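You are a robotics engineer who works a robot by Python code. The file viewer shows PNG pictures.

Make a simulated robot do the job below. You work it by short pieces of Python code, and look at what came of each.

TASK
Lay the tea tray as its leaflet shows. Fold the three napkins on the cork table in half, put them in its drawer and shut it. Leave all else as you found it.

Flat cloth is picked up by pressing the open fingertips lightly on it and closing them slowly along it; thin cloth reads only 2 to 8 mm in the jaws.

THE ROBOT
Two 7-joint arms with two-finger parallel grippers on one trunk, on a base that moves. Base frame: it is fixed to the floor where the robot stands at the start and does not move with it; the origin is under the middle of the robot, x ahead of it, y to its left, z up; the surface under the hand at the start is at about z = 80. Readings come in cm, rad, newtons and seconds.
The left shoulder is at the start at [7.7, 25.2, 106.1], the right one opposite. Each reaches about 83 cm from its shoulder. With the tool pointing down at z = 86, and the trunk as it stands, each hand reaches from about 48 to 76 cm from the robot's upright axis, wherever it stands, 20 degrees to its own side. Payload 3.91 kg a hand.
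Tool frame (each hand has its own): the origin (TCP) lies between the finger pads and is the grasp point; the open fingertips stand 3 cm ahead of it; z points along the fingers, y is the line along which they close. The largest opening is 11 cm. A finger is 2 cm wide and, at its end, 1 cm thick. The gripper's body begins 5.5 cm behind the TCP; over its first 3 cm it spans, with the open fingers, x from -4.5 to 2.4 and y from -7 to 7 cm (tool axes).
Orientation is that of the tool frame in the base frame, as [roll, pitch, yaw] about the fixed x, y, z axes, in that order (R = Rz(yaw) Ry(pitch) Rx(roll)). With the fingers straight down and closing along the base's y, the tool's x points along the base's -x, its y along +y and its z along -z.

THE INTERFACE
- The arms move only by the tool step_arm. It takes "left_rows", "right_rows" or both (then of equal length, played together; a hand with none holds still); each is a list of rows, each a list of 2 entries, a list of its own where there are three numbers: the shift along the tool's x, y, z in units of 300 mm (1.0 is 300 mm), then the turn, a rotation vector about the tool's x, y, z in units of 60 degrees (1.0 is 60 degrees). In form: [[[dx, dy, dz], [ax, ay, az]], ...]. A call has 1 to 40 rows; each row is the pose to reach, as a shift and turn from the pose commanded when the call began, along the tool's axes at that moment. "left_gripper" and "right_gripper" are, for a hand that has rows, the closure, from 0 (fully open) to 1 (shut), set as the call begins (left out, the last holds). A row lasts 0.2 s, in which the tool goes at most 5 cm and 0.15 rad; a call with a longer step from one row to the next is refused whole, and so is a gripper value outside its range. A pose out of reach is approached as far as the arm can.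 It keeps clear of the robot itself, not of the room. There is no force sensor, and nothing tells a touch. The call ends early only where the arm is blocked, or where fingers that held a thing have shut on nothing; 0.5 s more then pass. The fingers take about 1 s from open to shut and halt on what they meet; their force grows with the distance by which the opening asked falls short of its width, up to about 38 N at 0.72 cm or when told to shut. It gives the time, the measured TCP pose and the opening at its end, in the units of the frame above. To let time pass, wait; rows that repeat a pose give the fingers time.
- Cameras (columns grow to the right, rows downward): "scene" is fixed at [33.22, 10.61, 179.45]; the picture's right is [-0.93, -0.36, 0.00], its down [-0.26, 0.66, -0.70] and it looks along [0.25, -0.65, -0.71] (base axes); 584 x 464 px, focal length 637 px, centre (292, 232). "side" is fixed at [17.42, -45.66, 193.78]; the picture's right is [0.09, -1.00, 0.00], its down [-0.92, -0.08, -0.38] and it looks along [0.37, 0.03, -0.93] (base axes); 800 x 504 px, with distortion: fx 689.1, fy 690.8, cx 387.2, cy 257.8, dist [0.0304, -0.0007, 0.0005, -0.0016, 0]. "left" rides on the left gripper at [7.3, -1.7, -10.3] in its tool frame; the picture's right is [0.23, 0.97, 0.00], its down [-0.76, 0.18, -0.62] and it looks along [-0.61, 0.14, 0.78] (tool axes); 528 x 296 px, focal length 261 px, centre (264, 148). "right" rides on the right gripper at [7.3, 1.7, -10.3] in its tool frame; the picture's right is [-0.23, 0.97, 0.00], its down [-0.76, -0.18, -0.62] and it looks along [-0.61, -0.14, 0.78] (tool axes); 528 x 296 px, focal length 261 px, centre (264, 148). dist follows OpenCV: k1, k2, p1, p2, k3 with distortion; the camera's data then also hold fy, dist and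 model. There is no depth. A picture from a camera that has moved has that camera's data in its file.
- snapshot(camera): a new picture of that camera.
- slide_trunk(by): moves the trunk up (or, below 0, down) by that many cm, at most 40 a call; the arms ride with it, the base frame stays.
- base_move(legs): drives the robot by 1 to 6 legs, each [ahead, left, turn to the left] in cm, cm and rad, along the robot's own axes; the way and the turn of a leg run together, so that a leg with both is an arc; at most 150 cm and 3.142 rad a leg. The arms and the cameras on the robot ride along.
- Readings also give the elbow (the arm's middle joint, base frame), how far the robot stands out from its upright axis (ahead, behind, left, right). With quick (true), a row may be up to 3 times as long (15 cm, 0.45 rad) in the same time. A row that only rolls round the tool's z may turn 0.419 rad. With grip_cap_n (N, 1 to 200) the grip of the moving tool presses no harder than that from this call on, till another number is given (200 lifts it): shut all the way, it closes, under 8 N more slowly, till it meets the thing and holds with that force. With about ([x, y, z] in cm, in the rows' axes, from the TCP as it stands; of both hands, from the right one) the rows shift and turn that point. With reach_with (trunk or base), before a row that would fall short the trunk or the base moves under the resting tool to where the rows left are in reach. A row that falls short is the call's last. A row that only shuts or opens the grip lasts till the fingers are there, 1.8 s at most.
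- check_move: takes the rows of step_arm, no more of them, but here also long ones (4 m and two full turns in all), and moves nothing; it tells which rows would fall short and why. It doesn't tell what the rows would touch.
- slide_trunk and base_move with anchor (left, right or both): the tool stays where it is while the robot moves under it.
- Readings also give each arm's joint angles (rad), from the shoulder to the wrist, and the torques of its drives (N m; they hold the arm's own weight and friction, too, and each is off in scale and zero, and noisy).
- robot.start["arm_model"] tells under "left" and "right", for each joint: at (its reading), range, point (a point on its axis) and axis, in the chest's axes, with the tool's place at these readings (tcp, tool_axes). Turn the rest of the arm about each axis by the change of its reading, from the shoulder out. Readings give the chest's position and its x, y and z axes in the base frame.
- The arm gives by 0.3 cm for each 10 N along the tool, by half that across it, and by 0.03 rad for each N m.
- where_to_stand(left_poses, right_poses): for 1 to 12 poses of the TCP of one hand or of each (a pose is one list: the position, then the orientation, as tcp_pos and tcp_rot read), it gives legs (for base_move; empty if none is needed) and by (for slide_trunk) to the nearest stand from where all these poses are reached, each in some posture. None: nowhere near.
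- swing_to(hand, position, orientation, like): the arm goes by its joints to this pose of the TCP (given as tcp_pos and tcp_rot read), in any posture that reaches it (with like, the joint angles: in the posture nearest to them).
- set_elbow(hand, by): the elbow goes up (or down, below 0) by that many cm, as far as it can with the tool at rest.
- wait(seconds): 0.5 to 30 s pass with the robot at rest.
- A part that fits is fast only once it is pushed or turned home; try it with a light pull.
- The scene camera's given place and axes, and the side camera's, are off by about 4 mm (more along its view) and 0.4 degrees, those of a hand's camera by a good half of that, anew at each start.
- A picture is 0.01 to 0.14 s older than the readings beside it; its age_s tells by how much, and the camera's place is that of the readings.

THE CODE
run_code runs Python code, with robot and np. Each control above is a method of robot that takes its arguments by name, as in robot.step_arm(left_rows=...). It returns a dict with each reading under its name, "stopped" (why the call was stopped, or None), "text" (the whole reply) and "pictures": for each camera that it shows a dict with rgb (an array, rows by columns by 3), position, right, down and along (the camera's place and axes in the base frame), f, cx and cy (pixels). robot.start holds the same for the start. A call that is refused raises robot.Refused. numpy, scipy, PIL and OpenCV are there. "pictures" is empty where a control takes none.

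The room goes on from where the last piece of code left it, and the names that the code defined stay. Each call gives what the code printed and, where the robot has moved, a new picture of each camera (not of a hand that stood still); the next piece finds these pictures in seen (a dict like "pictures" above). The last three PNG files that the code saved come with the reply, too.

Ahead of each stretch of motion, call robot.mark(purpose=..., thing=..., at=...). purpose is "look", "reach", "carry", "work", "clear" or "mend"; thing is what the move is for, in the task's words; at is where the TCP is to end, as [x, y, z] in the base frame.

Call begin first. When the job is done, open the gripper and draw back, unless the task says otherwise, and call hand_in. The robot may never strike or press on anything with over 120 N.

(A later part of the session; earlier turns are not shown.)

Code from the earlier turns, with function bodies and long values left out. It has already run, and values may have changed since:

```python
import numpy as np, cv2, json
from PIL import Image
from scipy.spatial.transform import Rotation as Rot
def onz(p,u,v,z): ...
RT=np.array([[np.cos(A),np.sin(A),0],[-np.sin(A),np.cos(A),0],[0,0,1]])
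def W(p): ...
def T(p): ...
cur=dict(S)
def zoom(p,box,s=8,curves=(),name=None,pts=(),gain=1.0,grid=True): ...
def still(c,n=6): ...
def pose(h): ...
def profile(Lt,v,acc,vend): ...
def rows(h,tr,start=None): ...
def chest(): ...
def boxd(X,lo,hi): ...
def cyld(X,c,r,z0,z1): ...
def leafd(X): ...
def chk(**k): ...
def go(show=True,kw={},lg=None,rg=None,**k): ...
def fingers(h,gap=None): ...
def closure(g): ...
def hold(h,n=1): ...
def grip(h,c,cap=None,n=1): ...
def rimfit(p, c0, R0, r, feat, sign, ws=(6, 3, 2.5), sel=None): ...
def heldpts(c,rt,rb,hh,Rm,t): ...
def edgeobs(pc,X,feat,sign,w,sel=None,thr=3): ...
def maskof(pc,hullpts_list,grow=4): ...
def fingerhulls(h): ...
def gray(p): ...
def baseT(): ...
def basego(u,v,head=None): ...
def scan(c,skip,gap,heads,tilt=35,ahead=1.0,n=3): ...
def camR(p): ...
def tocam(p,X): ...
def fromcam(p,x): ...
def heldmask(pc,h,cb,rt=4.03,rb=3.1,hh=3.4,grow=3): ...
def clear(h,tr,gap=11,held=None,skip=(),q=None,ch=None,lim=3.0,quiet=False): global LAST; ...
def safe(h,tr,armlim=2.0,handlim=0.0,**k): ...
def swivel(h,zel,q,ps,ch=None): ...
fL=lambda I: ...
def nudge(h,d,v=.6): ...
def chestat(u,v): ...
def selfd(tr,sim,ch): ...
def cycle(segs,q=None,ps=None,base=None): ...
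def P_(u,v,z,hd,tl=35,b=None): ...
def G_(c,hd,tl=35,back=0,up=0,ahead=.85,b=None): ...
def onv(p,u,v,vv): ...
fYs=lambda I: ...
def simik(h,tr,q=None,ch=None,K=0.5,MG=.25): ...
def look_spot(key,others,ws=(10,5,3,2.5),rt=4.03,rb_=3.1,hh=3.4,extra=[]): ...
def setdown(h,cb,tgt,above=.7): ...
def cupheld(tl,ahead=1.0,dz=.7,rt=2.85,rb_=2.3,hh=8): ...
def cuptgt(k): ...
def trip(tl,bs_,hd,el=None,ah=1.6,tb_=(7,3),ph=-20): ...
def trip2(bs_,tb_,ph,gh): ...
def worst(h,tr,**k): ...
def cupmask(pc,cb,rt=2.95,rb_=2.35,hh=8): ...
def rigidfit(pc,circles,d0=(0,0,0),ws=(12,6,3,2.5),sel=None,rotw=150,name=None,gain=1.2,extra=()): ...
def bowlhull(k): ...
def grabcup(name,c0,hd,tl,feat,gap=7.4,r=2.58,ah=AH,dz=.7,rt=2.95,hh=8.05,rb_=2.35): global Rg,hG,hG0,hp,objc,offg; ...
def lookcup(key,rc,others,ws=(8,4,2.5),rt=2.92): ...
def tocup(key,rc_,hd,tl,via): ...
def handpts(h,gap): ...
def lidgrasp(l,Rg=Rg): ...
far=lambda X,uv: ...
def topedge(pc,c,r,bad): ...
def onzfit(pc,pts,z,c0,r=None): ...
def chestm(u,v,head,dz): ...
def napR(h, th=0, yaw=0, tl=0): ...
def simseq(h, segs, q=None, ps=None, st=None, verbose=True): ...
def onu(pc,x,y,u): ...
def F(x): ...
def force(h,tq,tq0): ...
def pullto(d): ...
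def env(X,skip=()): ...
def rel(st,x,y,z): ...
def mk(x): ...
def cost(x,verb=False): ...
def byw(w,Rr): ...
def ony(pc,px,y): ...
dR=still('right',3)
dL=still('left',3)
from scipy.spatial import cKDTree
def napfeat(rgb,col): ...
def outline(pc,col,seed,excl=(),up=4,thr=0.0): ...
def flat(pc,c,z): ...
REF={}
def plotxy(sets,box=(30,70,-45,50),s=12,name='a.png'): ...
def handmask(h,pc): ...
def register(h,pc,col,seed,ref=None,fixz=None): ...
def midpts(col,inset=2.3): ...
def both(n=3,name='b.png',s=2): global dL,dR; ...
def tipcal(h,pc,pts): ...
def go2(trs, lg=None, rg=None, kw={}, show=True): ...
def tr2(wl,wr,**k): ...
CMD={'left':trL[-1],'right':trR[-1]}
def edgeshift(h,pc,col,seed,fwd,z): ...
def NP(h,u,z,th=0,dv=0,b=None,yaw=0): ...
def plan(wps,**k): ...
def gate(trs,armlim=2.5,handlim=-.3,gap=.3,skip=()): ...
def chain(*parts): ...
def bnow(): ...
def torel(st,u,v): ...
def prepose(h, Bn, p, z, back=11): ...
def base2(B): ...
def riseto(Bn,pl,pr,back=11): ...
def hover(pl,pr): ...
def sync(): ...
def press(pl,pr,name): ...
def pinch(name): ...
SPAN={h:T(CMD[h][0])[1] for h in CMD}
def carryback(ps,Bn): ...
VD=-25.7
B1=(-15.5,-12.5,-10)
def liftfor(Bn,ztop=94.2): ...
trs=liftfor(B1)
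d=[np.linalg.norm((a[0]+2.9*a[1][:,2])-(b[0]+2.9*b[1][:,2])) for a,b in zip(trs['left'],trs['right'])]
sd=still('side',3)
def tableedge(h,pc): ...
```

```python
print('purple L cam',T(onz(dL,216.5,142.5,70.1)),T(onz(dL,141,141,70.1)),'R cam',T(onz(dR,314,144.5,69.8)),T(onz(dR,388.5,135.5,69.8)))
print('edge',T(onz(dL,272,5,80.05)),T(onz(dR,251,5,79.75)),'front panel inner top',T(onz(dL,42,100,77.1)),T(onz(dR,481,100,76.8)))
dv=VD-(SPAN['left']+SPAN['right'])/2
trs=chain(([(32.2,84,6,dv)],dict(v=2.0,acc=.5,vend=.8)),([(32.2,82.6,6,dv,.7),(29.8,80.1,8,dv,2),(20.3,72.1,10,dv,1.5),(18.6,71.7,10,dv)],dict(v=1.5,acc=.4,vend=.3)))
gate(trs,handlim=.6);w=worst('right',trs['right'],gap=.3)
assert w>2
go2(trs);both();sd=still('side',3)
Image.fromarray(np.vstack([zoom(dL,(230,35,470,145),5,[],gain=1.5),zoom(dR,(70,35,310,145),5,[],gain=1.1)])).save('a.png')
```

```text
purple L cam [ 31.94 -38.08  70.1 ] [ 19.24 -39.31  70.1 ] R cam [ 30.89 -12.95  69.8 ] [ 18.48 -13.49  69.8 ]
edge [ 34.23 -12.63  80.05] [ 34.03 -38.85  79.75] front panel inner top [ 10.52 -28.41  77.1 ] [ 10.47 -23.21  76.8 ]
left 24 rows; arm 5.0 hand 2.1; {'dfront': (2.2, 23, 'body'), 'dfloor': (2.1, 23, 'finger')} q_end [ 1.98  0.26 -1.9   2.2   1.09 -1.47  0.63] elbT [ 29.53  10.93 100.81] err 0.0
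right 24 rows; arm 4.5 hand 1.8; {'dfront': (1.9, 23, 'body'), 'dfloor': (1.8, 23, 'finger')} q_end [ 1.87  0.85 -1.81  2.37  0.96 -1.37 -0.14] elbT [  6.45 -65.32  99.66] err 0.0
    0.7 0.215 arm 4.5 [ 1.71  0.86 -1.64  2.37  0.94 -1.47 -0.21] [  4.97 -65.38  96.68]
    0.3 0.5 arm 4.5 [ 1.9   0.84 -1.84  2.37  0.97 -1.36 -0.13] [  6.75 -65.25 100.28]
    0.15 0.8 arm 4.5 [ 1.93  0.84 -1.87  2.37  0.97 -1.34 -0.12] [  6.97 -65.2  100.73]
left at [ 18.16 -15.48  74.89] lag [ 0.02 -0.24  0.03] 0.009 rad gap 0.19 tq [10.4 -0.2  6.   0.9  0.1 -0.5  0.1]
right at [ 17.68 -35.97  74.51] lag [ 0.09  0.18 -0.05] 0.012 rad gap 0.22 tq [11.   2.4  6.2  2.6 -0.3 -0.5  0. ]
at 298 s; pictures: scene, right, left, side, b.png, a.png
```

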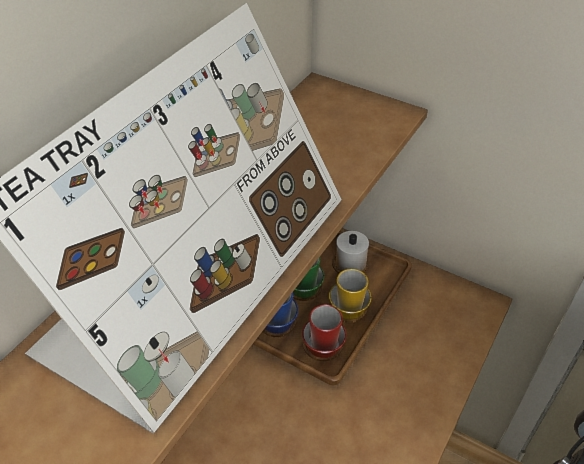

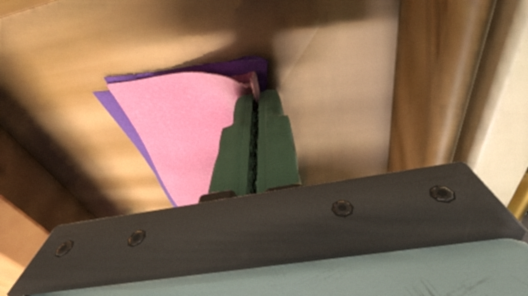

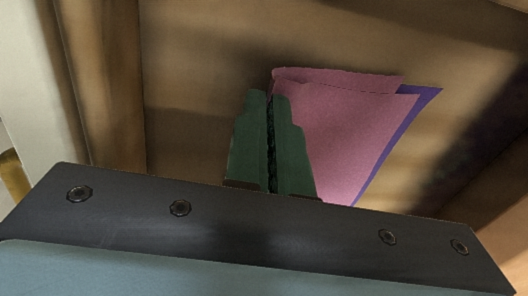

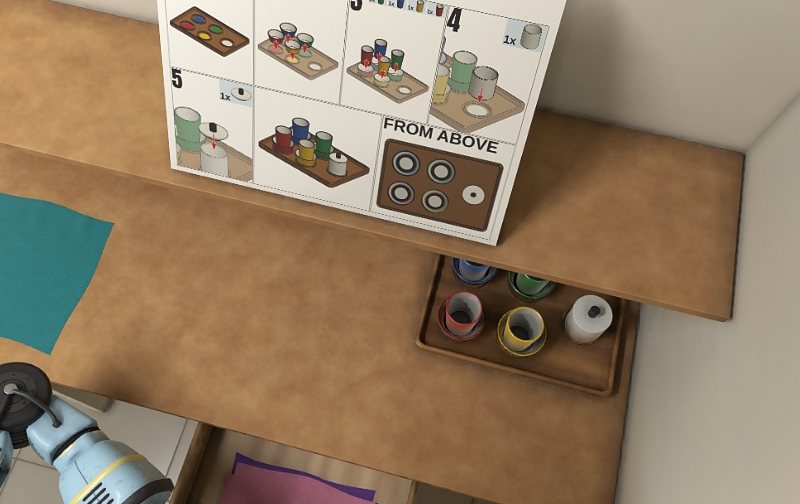

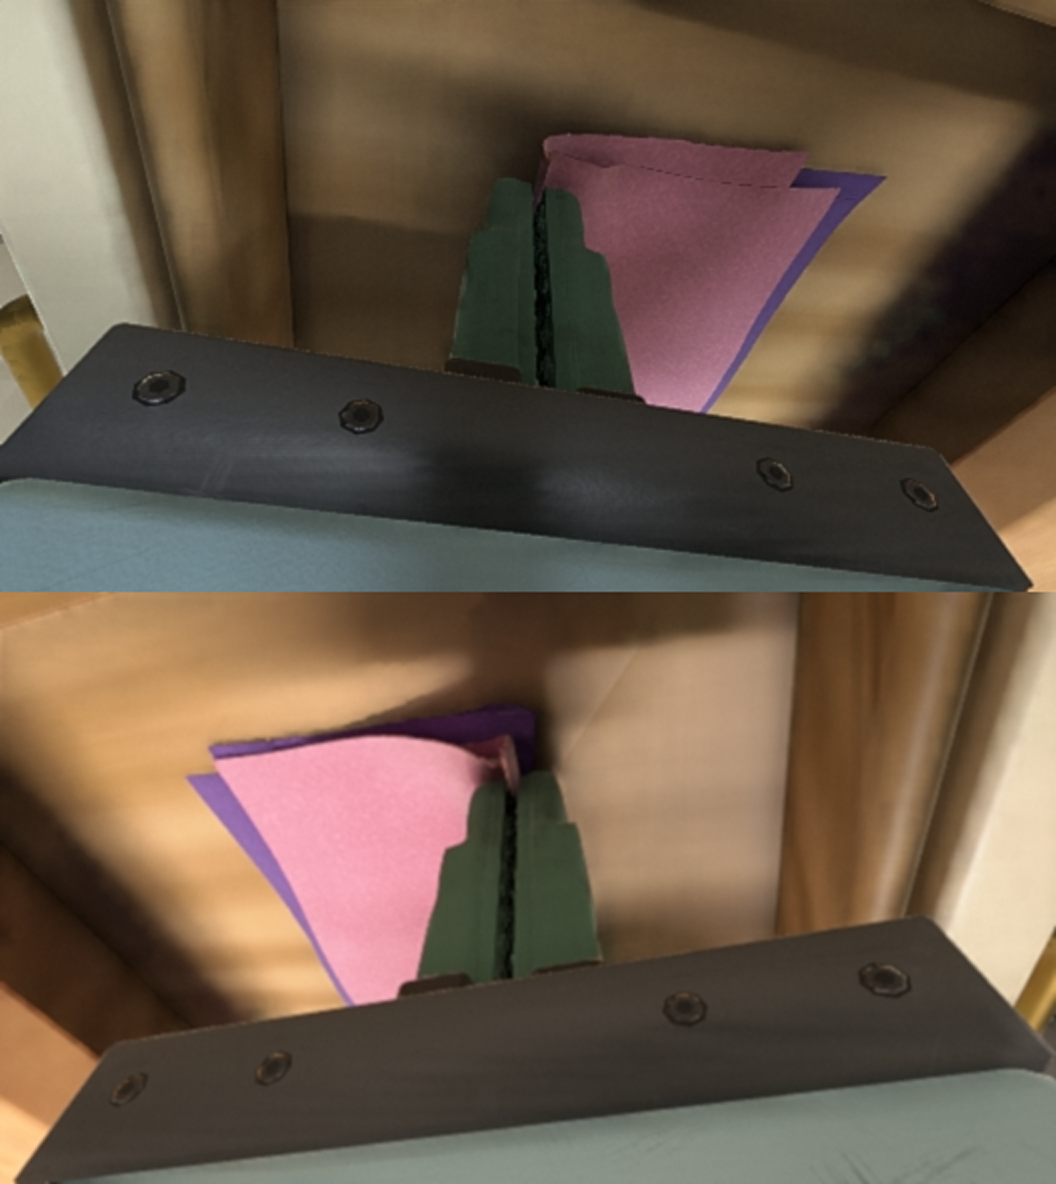

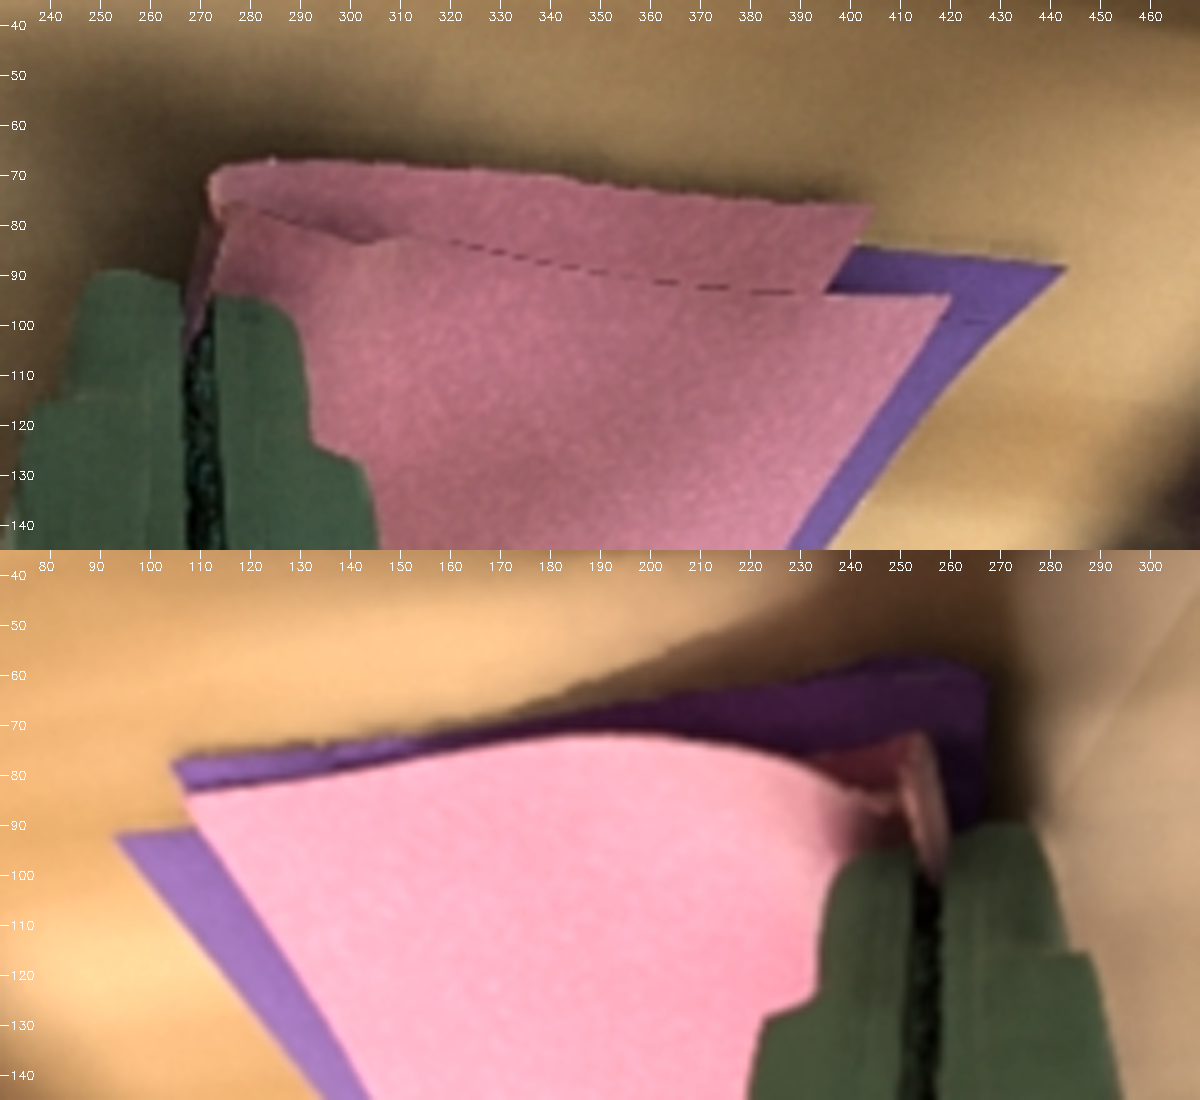

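```python
a=T(onz(dL,404.5,76,70.3));b_=T(onz(dL,420.5,94,70.6));print(a,b_,b_-a,T(onz(dR,107,84,70.3)))
robot.mark(purpose='clear',thing='pink napkin',at=(CMD['right'][0]+[0,0,15]).tolist())
go2({h:[CMD[h]] for h in CMD},lg=closure(3.6),rg=closure(3.6));both()
Image.fromarray(np.vstack([zoom(dL,(210,35,450,145),5,[],gain=1.5),zoom(dR,(80,35,320,145),5,[],gain=1.1)])).save('a.png')
```

```text
[ 28.02 -12.86  70.3 ] [ 29.81 -13.78  70.6 ] [ 1.79 -0.92  0.3 ] [ 28.92 -38.17  70.3 ]
left at [ 18.16 -15.47  74.88] lag [ 0.01 -0.23  0.02] 0.009 rad gap 3.6 tq [10.4 -0.7  5.8  0.7 -0.2 -0.3  0.1]
right at [ 17.68 -36.    74.5 ] lag [ 0.08  0.16 -0.06] 0.011 rad gap 3.6 tq [11.2  2.2  6.6  2.8 -0.2  0.  -0. ]
at 299 s; pictures: scene, right, left, side, b.png, a.png
```

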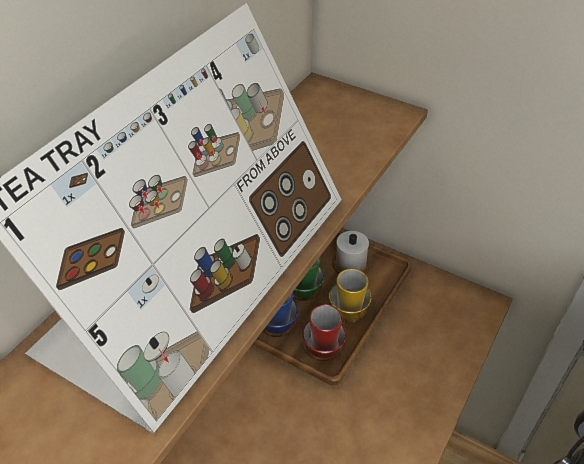

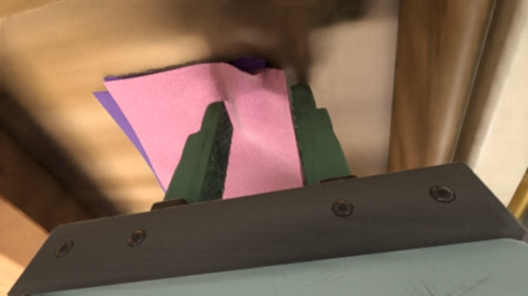

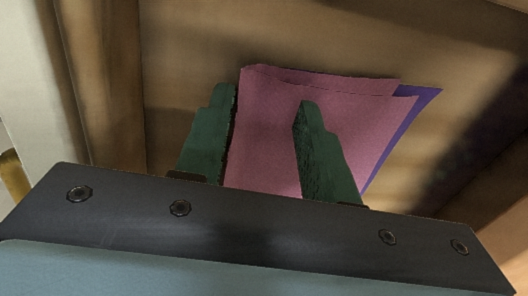

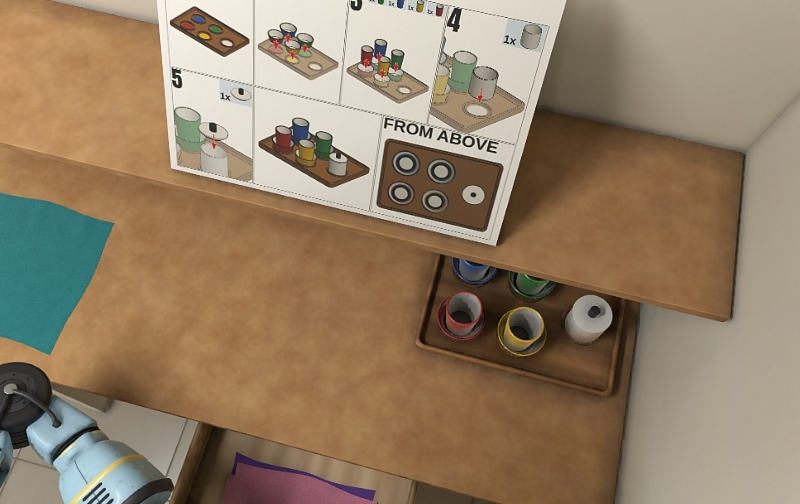

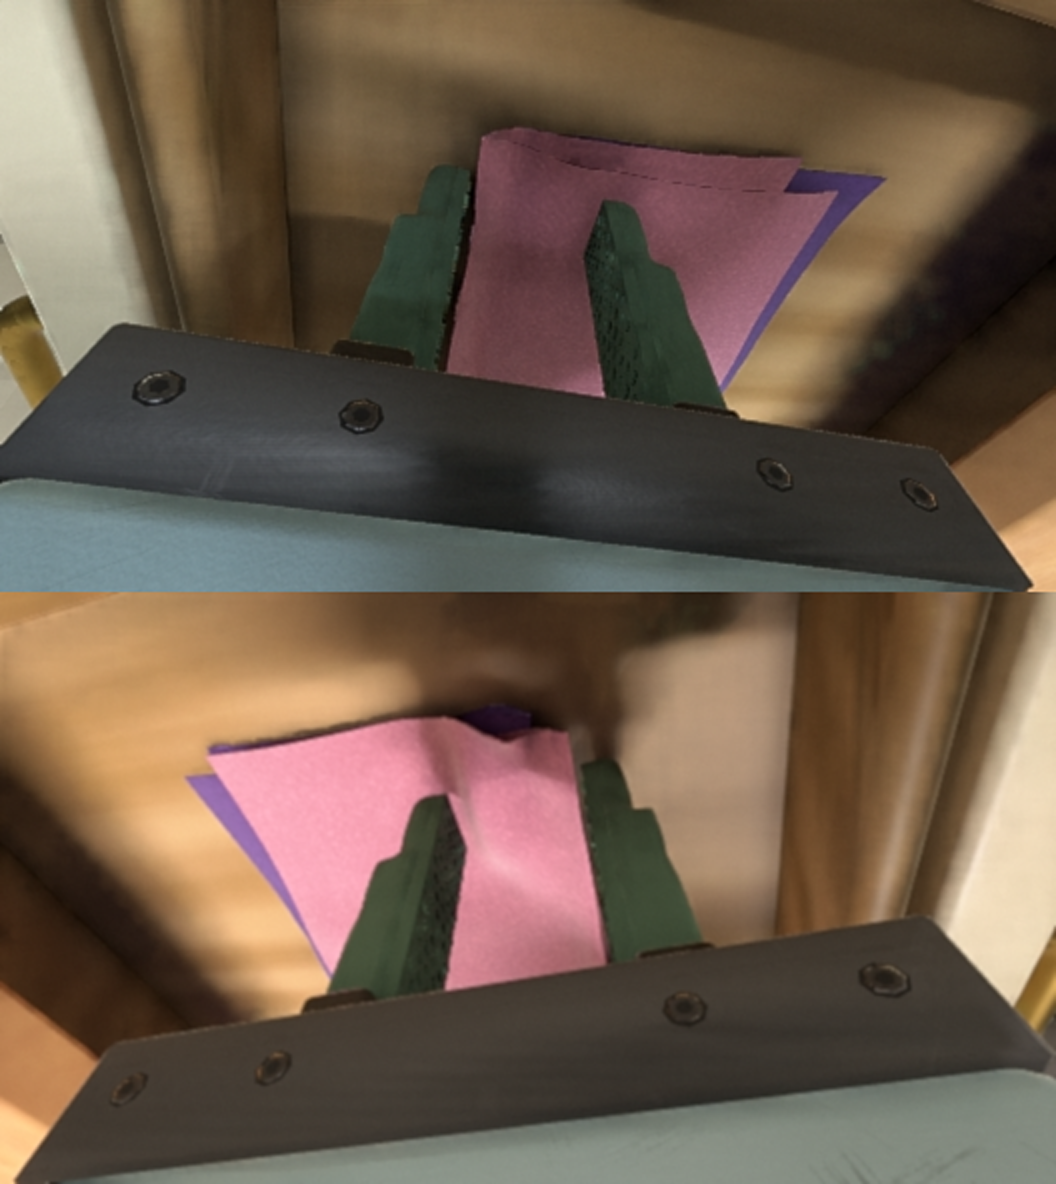

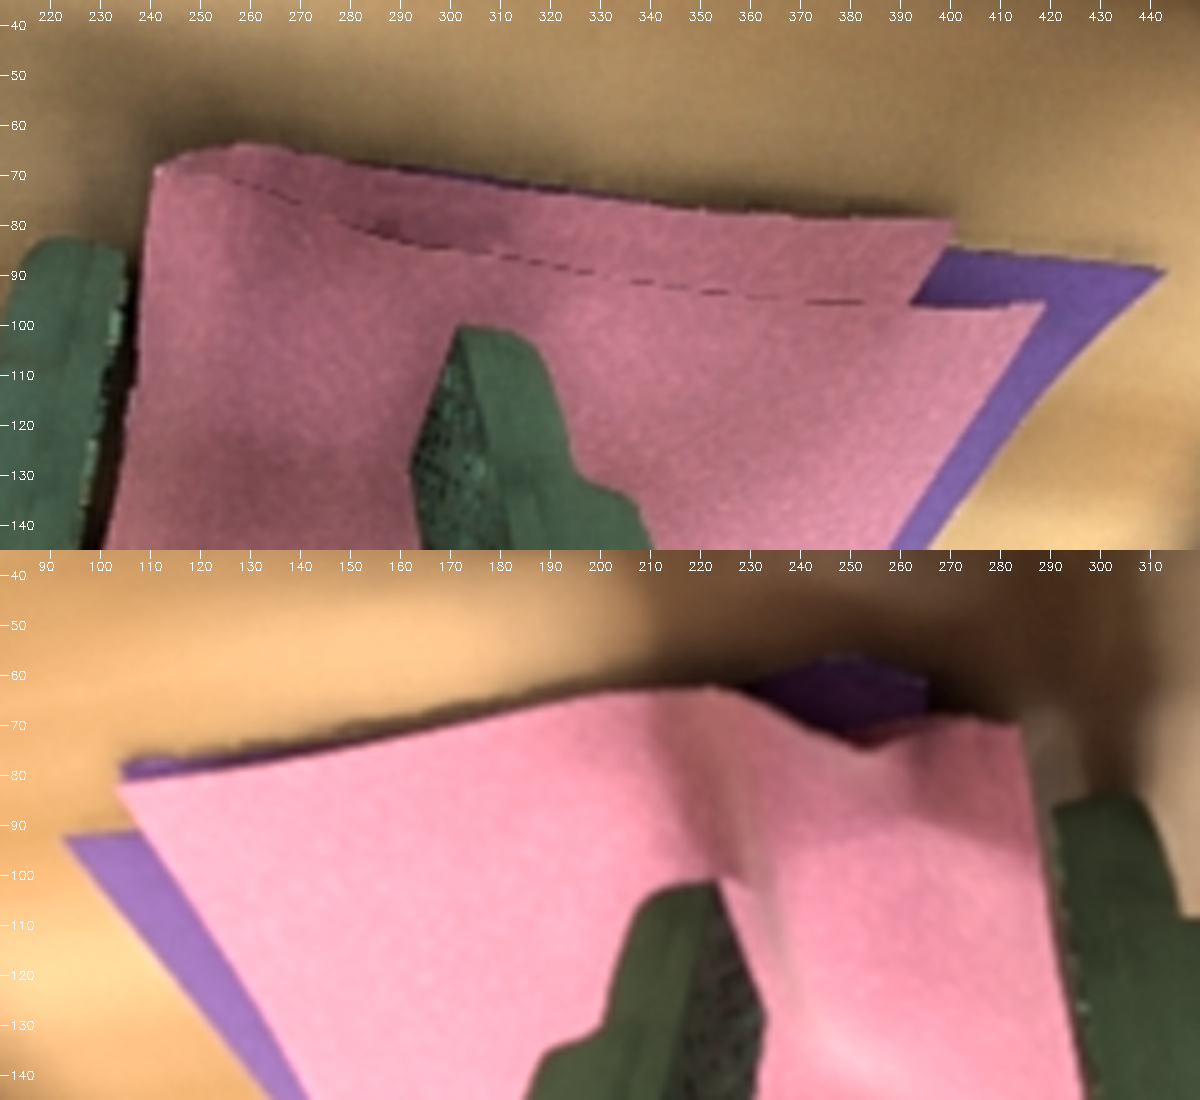

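```python
P=REF['teal'];tree=cKDTree(REF['pink']);d=np.array([.1,28.2])
for it in range(30):
    dd,i=tree.query(P-d);d=d+np.mean((P-d-REF['pink'][i])[dd<1],0)
print(d,np.median(dd));REF['teal0']=REF['teal'];REF['teal']=REF['pink']+d
B3=(-11,16,12);pl,pr=midpts('teal');print(pl,pr);sync()
trs=riseto(B3,pl,pr);gate(trs,gap=5,handlim=.3)
robot.mark(purpose='reach',thing='teal napkin',at=W([*pr,82.6]).tolist())
go2(trs,lg=closure(5),rg=closure(5));both(name='c.png');dR1,dL1=dR,dL
base2(B3);sync();both()
fl,xl,bl=register('left',dL,'teal',[47,36,79.9]);fr,xr,br=register('right',dR,'teal',[47,25,79.9])
```

```text
[ 0.03 28.26] 0.10217946639849204
[51.73 41.89] [51.02 20.94]
left 15 rows; arm 5.8 hand 1.7; {'dfront': (1.7, 0, 'finger')} q_end [ 2.23  0.53 -1.62  1.57  1.66 -1.58 -0.77] elbT [ 28.72  19.87 109.57] err 0.0
right 15 rows; arm 4.7 hand 1.1; {'dfront': (1.1, 0, 'finger'), 'dfloor': (2.0, 0, 'finger')} q_end [ 2.23  0.37 -1.59  1.66  1.66 -1.57 -0.05] elbT [ 17.54 -53.23 109.61] err 0.0
left at [42.26 -7.63 90.89] lag [-0.07  0.21 -0.11] 0.014 rad gap 4.99 tq [14.  -0.1  7.2 -1.4 -0.2 -0.1 -0. ]
right at [ 33.75 -27.06  91.18] lag [-0.05 -0.07  0.18] 0.009 rad gap 5.02 tq [17.4  0.2  8.3  0.1 -0.1  0.  -0. ]
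left T [40.48 42.37 90.9 ] tilt 0.8 yaw(y-axis) -90.8 gap 4.99 q [ 2.1   0.54 -1.42  1.58  1.55 -1.69 -0.76] elbowT [ 17.47  62.9  105.91]
right T [40.01 21.11 91.14] tilt 0.5 yaw(y-axis) 89.2 gap 5.02 q [ 2.07  0.36 -1.38  1.67  1.52 -1.74 -0.05] elbowT [ 35.03  -9.   105.09]
baseT [-10.64  15.75] headT 12.2 chestT [ -5.2   17.25 107.59] bow 32.1 [-32.8, 18.6] [62.0, 31.0, 47.0, 41.0] t 305.3
None took 3.2
left cmd-meas [ 0.54 -0.59  0.1 ]
right cmd-meas [ 0.37 -0.28 -0.14]
left teal du 0.41 dv -0.13 z 79.67 yaw -0.04 med 0.019 646 646
right teal du -0.31 dv 0.46 z 79.33 yaw 0.75 med 0.023 684 684
at 305 s; pictures: scene, right, left, side, c.png, b.png
```

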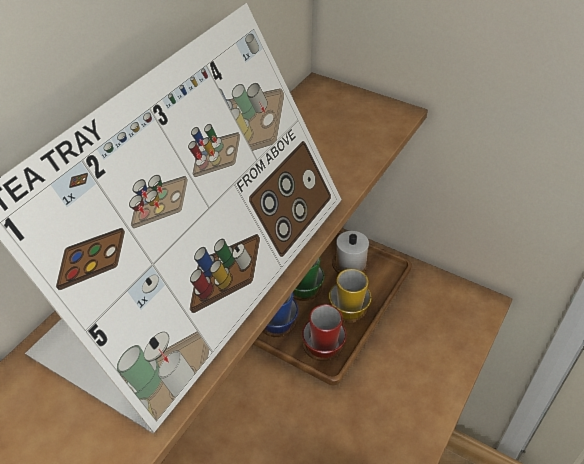

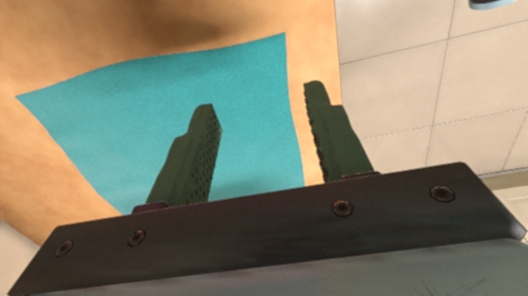

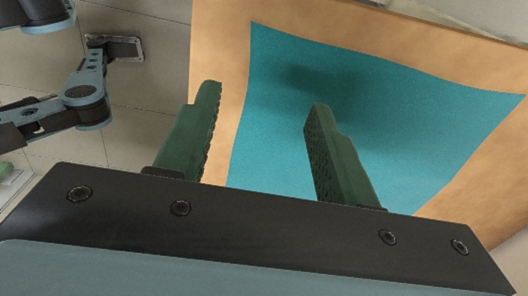

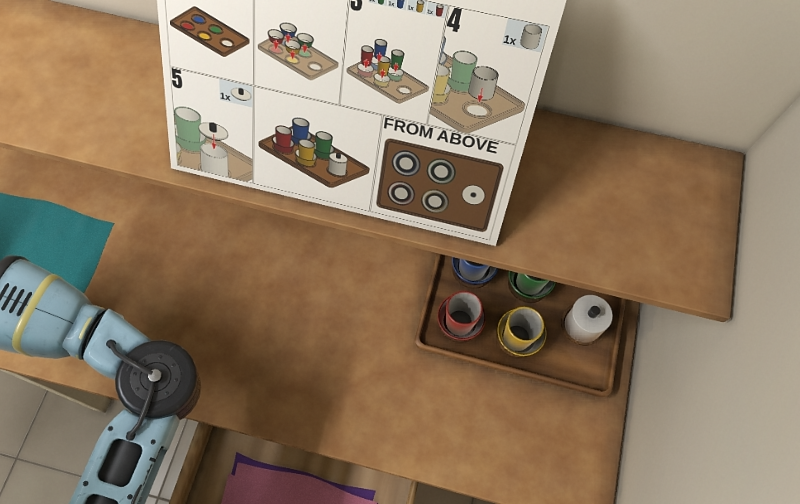

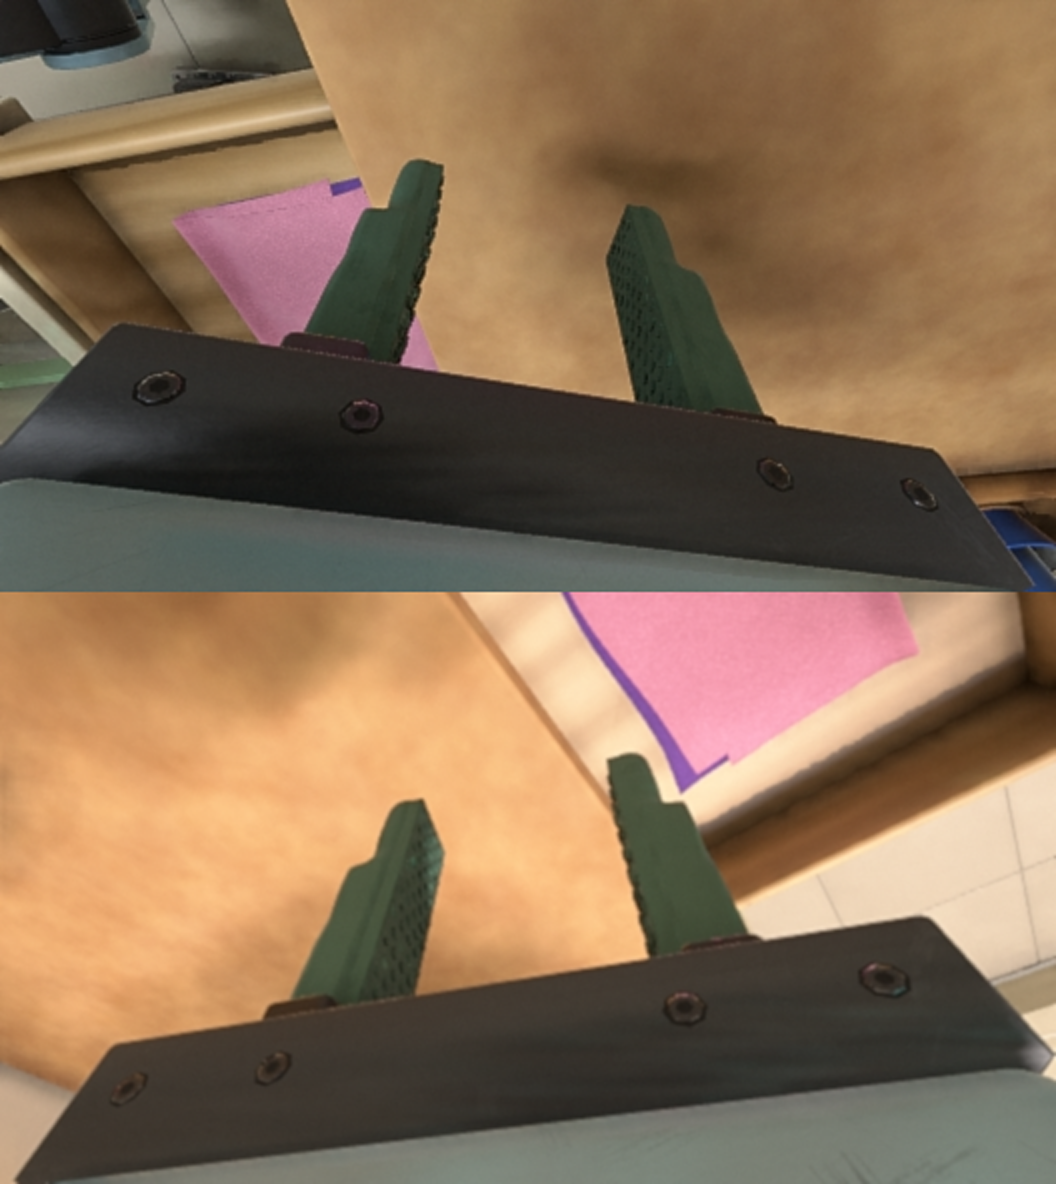

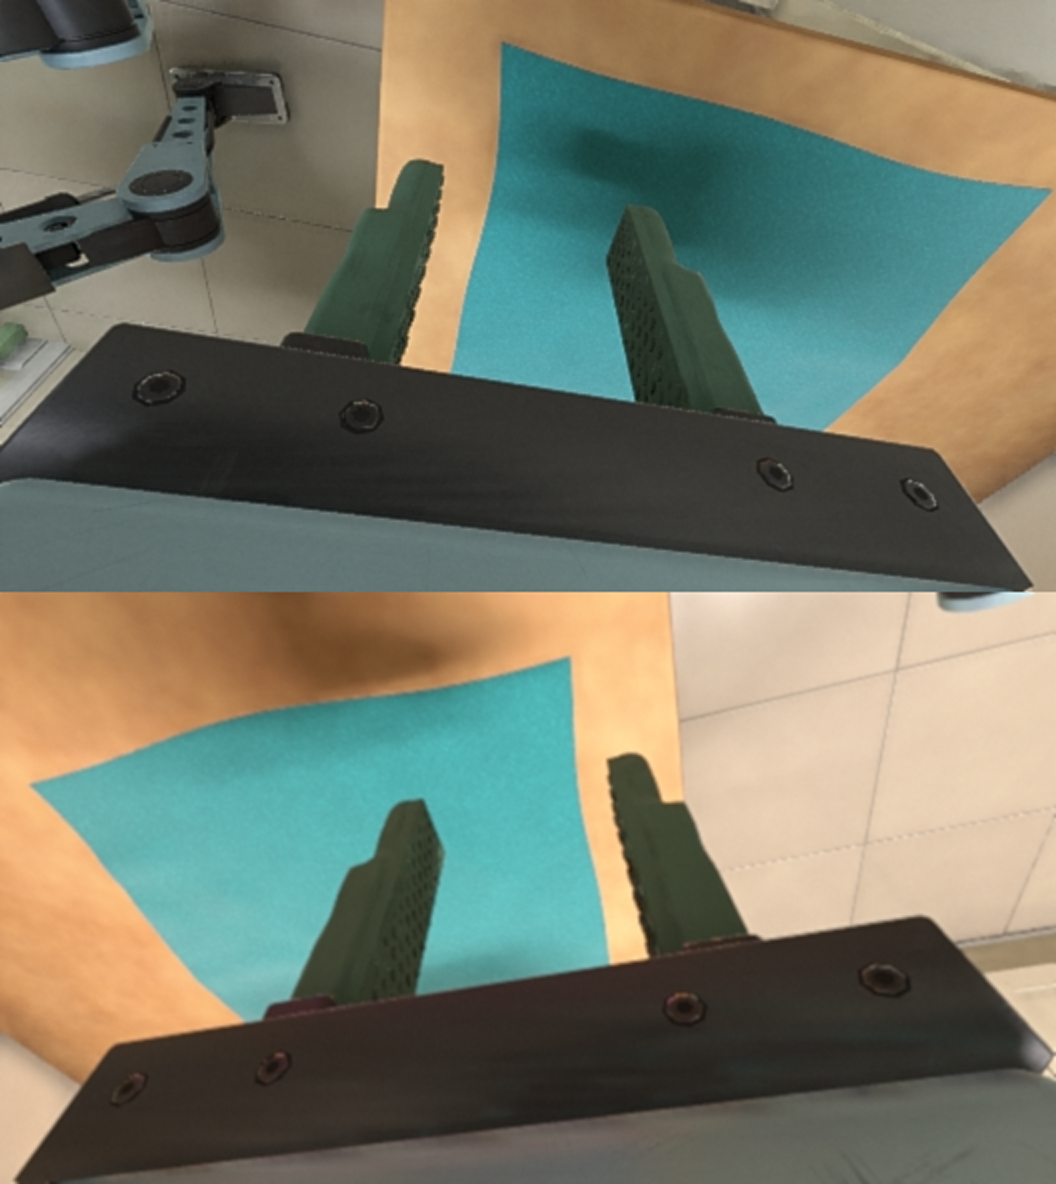

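```python
def sync():
    for h in CMD: CMD[h]=pose(h)
sync();SH=np.array([0,0.])
hover(pl,pr);both()
fl,xl,bl=register('left',dL,'teal',[51,38,79.9]);fr,xr,br=register('right',dR,'teal',[51,24,79.9])
for h in CMD: print(h,'orientation error in T (rad)',np.round(RT.T@Rot.from_matrix(pose(h)[1]@CMD[h][1].T).as_rotvec(),4))
print(fl(pl),fr(pr))
```

```text
left 9 rows; arm 6.0 hand 2.3; {'table': (2.3, 8, 'finger')} q_end [ 2.1   0.18 -1.6   0.83  1.57 -1.52 -1.15] elbT [ 23.04  52.16 105.41] err 0.0
right 9 rows; arm 7.1 hand 2.0; {'table': (2.0, 8, 'finger')} q_end [ 2.1   0.25 -1.6   1.17  1.56 -1.52 -0.41] elbT [ 35.11  -5.18 105.29] err 0.0
left at [52.04 41.84 84.97] lag [-0.04  0.08 -0.03] 0.003 rad gap 4.99 tq [16.4  0.1  4.3 -1.4 -0.2 -0.1  0.2]
right at [50.67 21.55 84.73] lag [-0.05  0.15  0.03] 0.003 rad gap 5.02 tq [20.1  0.   7.4  0.9 -0.1  0.  -0. ]
left teal du 0.08 dv 0.06 z 79.91 yaw -0.16 med 0.018 812 812
right teal du -0.49 dv 0.29 z 79.54 yaw 0.93 med 0.020 858 858
left orientation error in T (rad) [-0.  0. -0.]
right orientation error in T (rad) [-0.  0.  0.]
[51.84 41.95] [50.71 21.23]
at 307 s; pictures: scene, right, left, side, b.png
```

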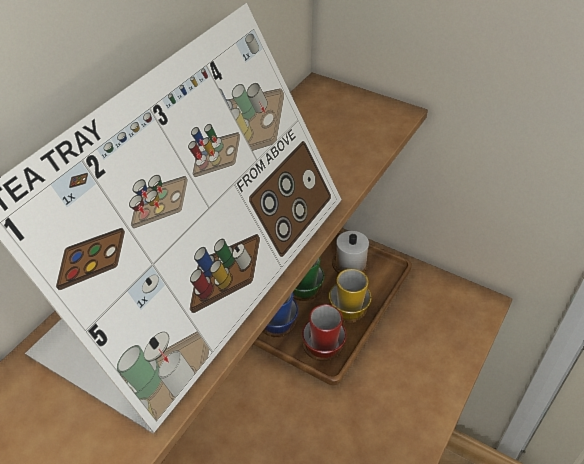

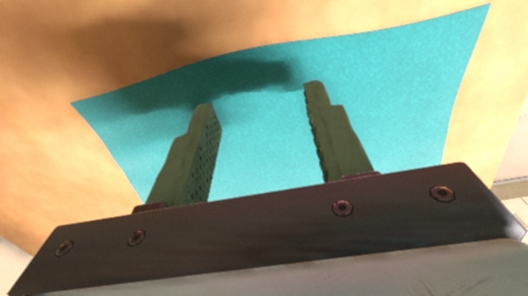

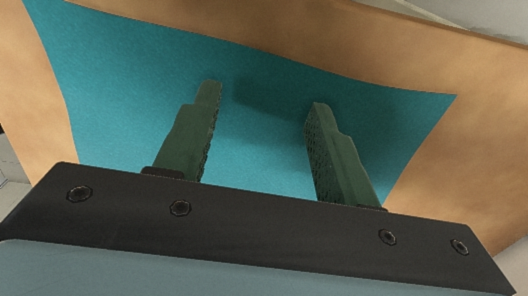

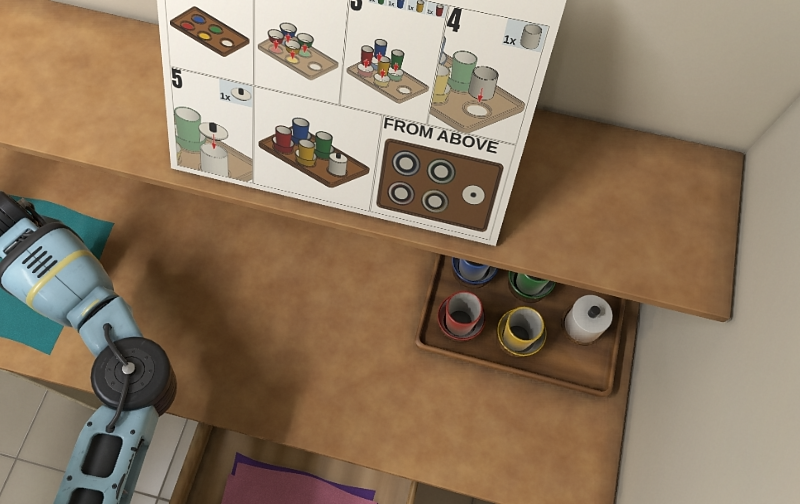

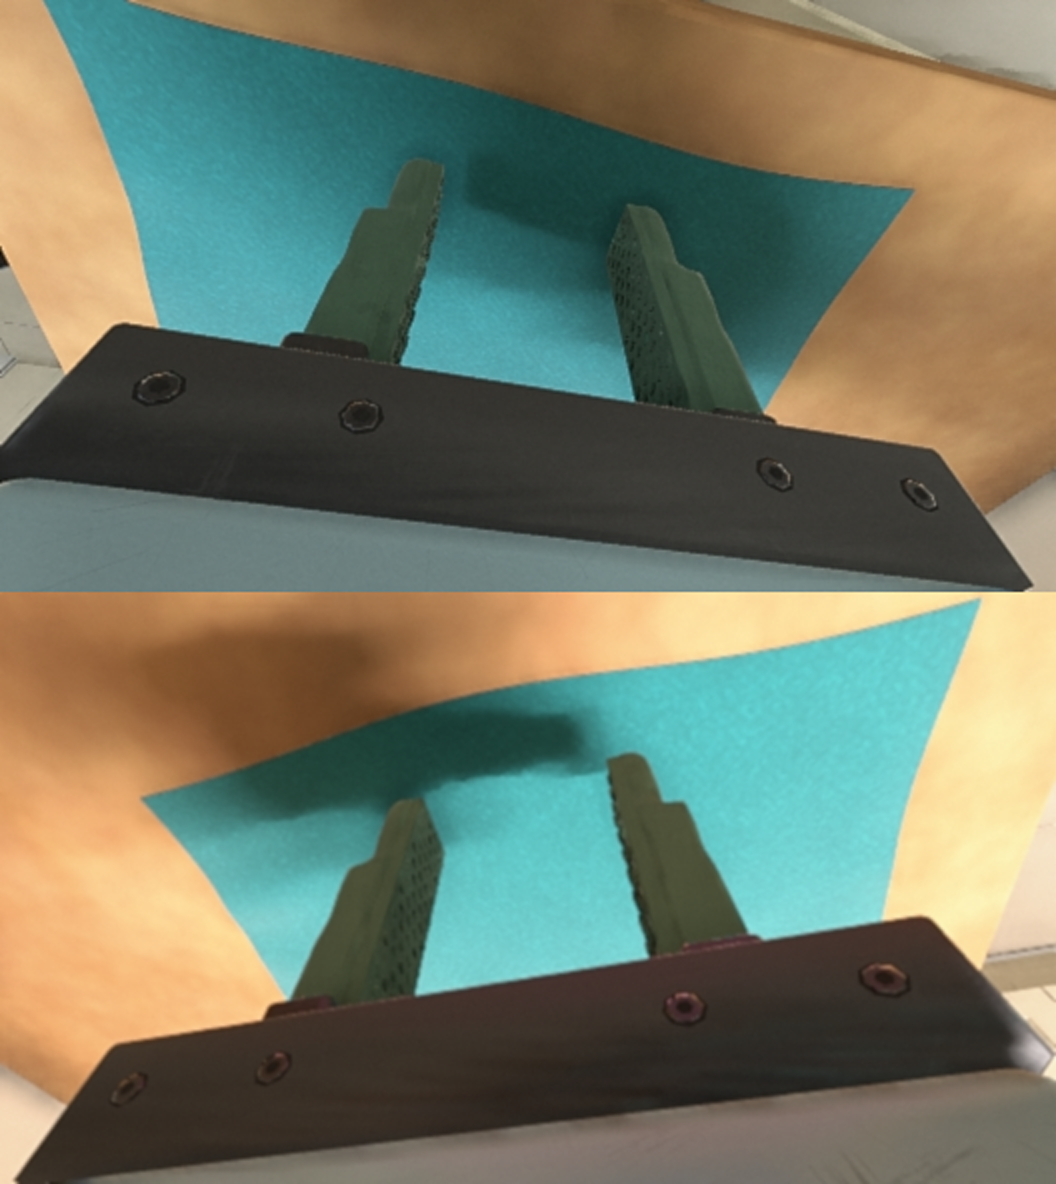

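```python
for h in CMD: CMD[h]=(pose(h)[0],CMD[h][1])
zl_,zr_=xl[2],xr[2];xl=xl.copy();xr=xr.copy();xl[2]=80.09;xr[2]=79.76
lag=press(pl,pr,'teal napkin');print(lag)
if min(lag)>.09:
    pinch('teal napkin')
both()
print('left near/far',edgeshift('left',dL,'teal',[45,38,79.9],fl,zl_));print('right near/far',edgeshift('right',dR,'teal',[45,23,79.9],fr,zr_))
```

```text
left at [51.81 41.98 83.1 ] lag [0.04 0.02 0.25] 0.005 rad gap 4.99 tq [14.8 -0.   4.  -1.2 -0.1 -0.2  0. ]
right at [50.58 21.22 82.6 ] lag [ 0.02 -0.02  0.2 ] 0.002 rad gap 5.02 tq [16.9 -0.7  6.1  0.5 -0.1  0.  -0.1]
[np.float64(0.2499999999999858), np.float64(0.19999999999998863)]
left at [51.76 41.95 83.11] lag [-0.   -0.01  0.26] 0.005 rad gap 0.22 tq [15.2  0.5  3.6 -1.8 -0.4  0.2  0. ]
right at [50.53 21.26 82.61] lag [-0.04  0.02  0.21] 0.008 rad gap 0.22 tq [17.6  0.8  5.9  0.8 -0.2 -0.2  0. ]
left near/far [ 1.29 -1.83]
right near/far [1.61  nan]
at 313 s; pictures: scene, right, left, side, b.png
```

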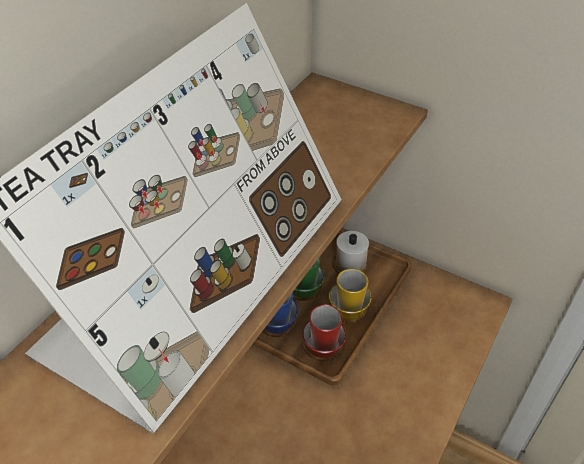

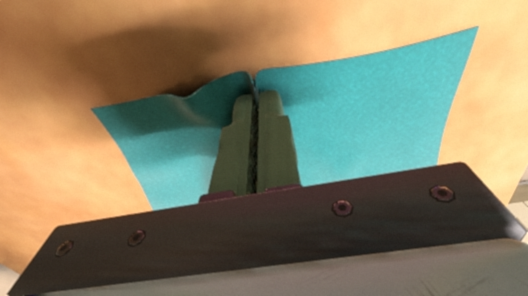

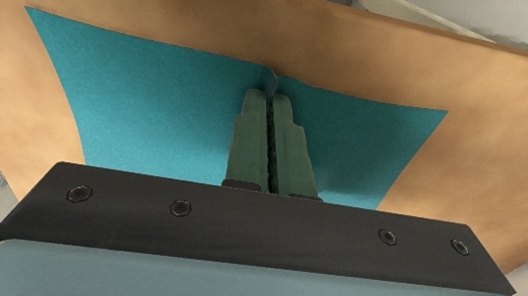

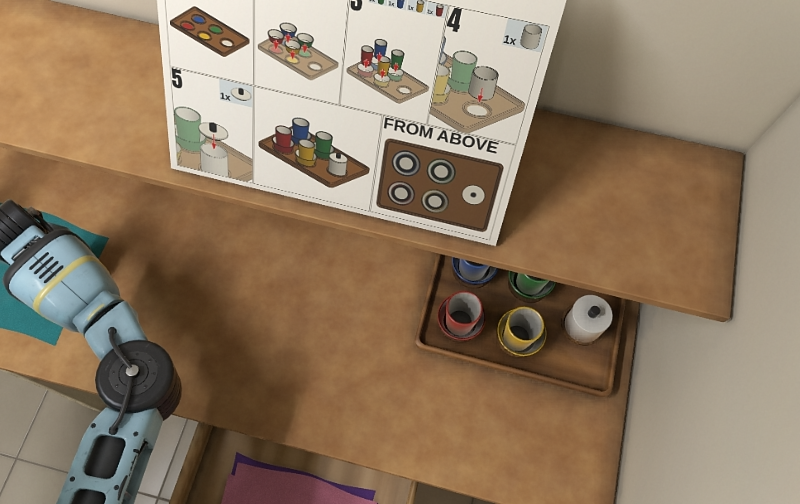

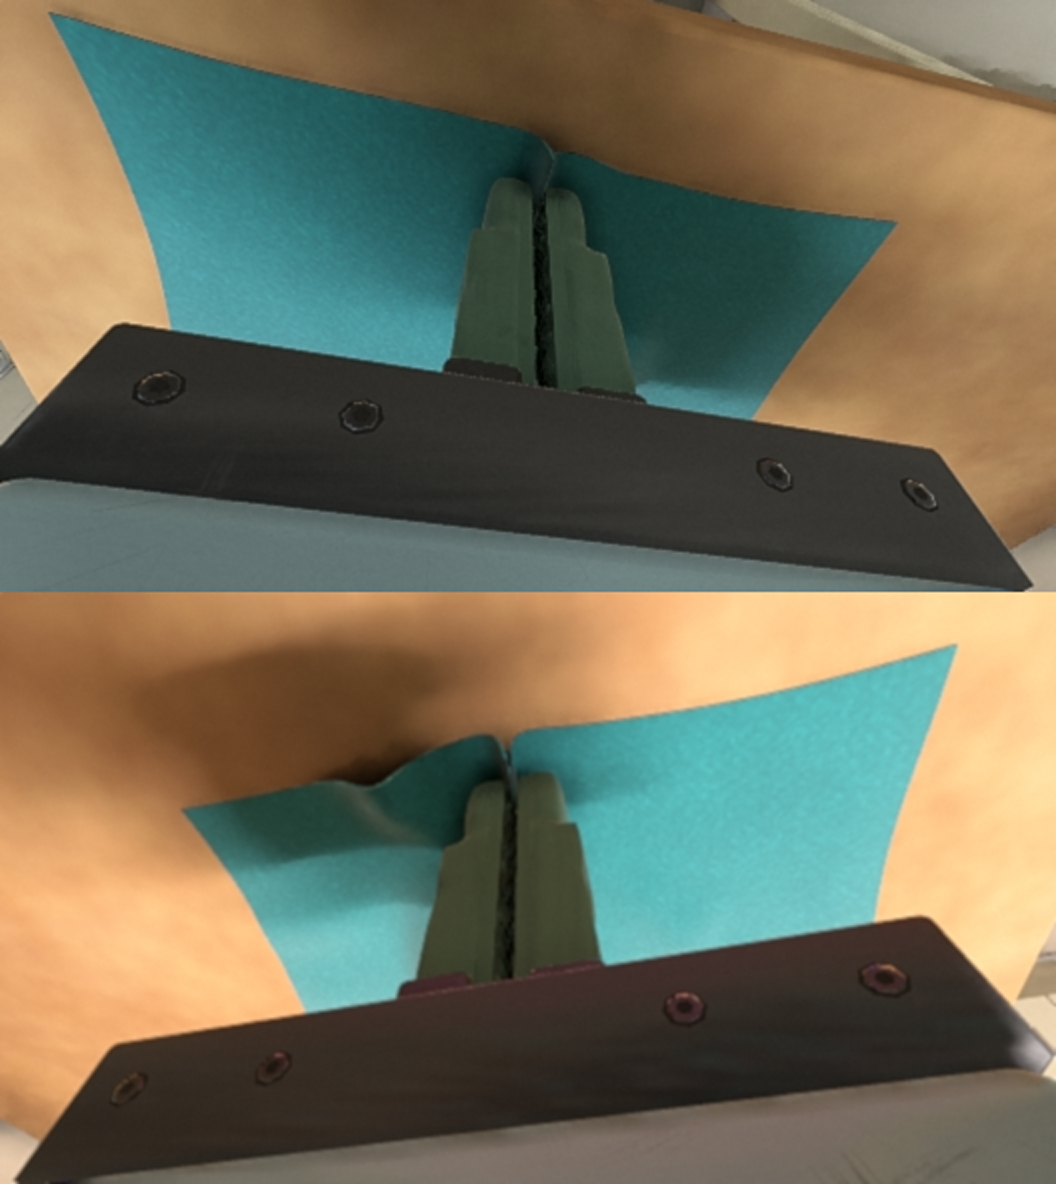

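```python
OFF={'left':np.array([.05,0,.3]),'right':np.array([-.5,0,0.])}
SPAN={h:T(CMD[h][0])[1] for h in CMD}
trs=chain(([(51.3,84,2,0,2),(50.7,92.0,14)],dict(v=1.9,acc=.4,vend=.45)),([(47.2,89.8,16,0,2),(38.8,81.6,24,0,1.5),(37.0,81.1,24)],dict(v=1.6,acc=.4,vend=.3)))
gate(trs)
robot.mark(purpose='work',thing='teal napkin',at=trs['right'][-1][0].tolist())
go2(trs,kw={'grip_cap_n':25});both();sd=still('side',3)
Image.fromarray(np.vstack([zoom(dL,(230,45,430,145),6,[],gain=1.5),zoom(dR,(110,45,310,145),6,[],gain=1.0)])).save('a.png')
```

```text
left 26 rows; arm 5.6 hand 0.8; {'table': (0.8, 0, 'finger')} q_end [ 1.97  0.76 -1.55  2.09  1.05 -1.37 -0.42] elbT [ 11.85  68.16 102.5 ] err 0.0
right 26 rows; arm 6.3 hand 0.3; {'table': (0.3, 0, 'finger')} q_end [ 2.14  0.34 -1.75  2.04  1.11 -1.56  0.38] elbT [ 35.05  -8.25 106.37] err 0.0
left at [35.98 41.91 84.09] lag [ 0.11 -0.04  0.04] 0.005 rad gap 0.19 tq [11.5  1.1  7.3 -0.9 -0.4 -0.2  0.1]
right at [35.37 21.11 83.7 ] lag [ 0.05 -0.12 -0.05] 0.005 rad gap 0.19 tq [14.9  0.4  7.9  0.8 -0.3 -0.5 -0. ]
at 319 s; pictures: scene, right, left, side, b.png, a.png
```

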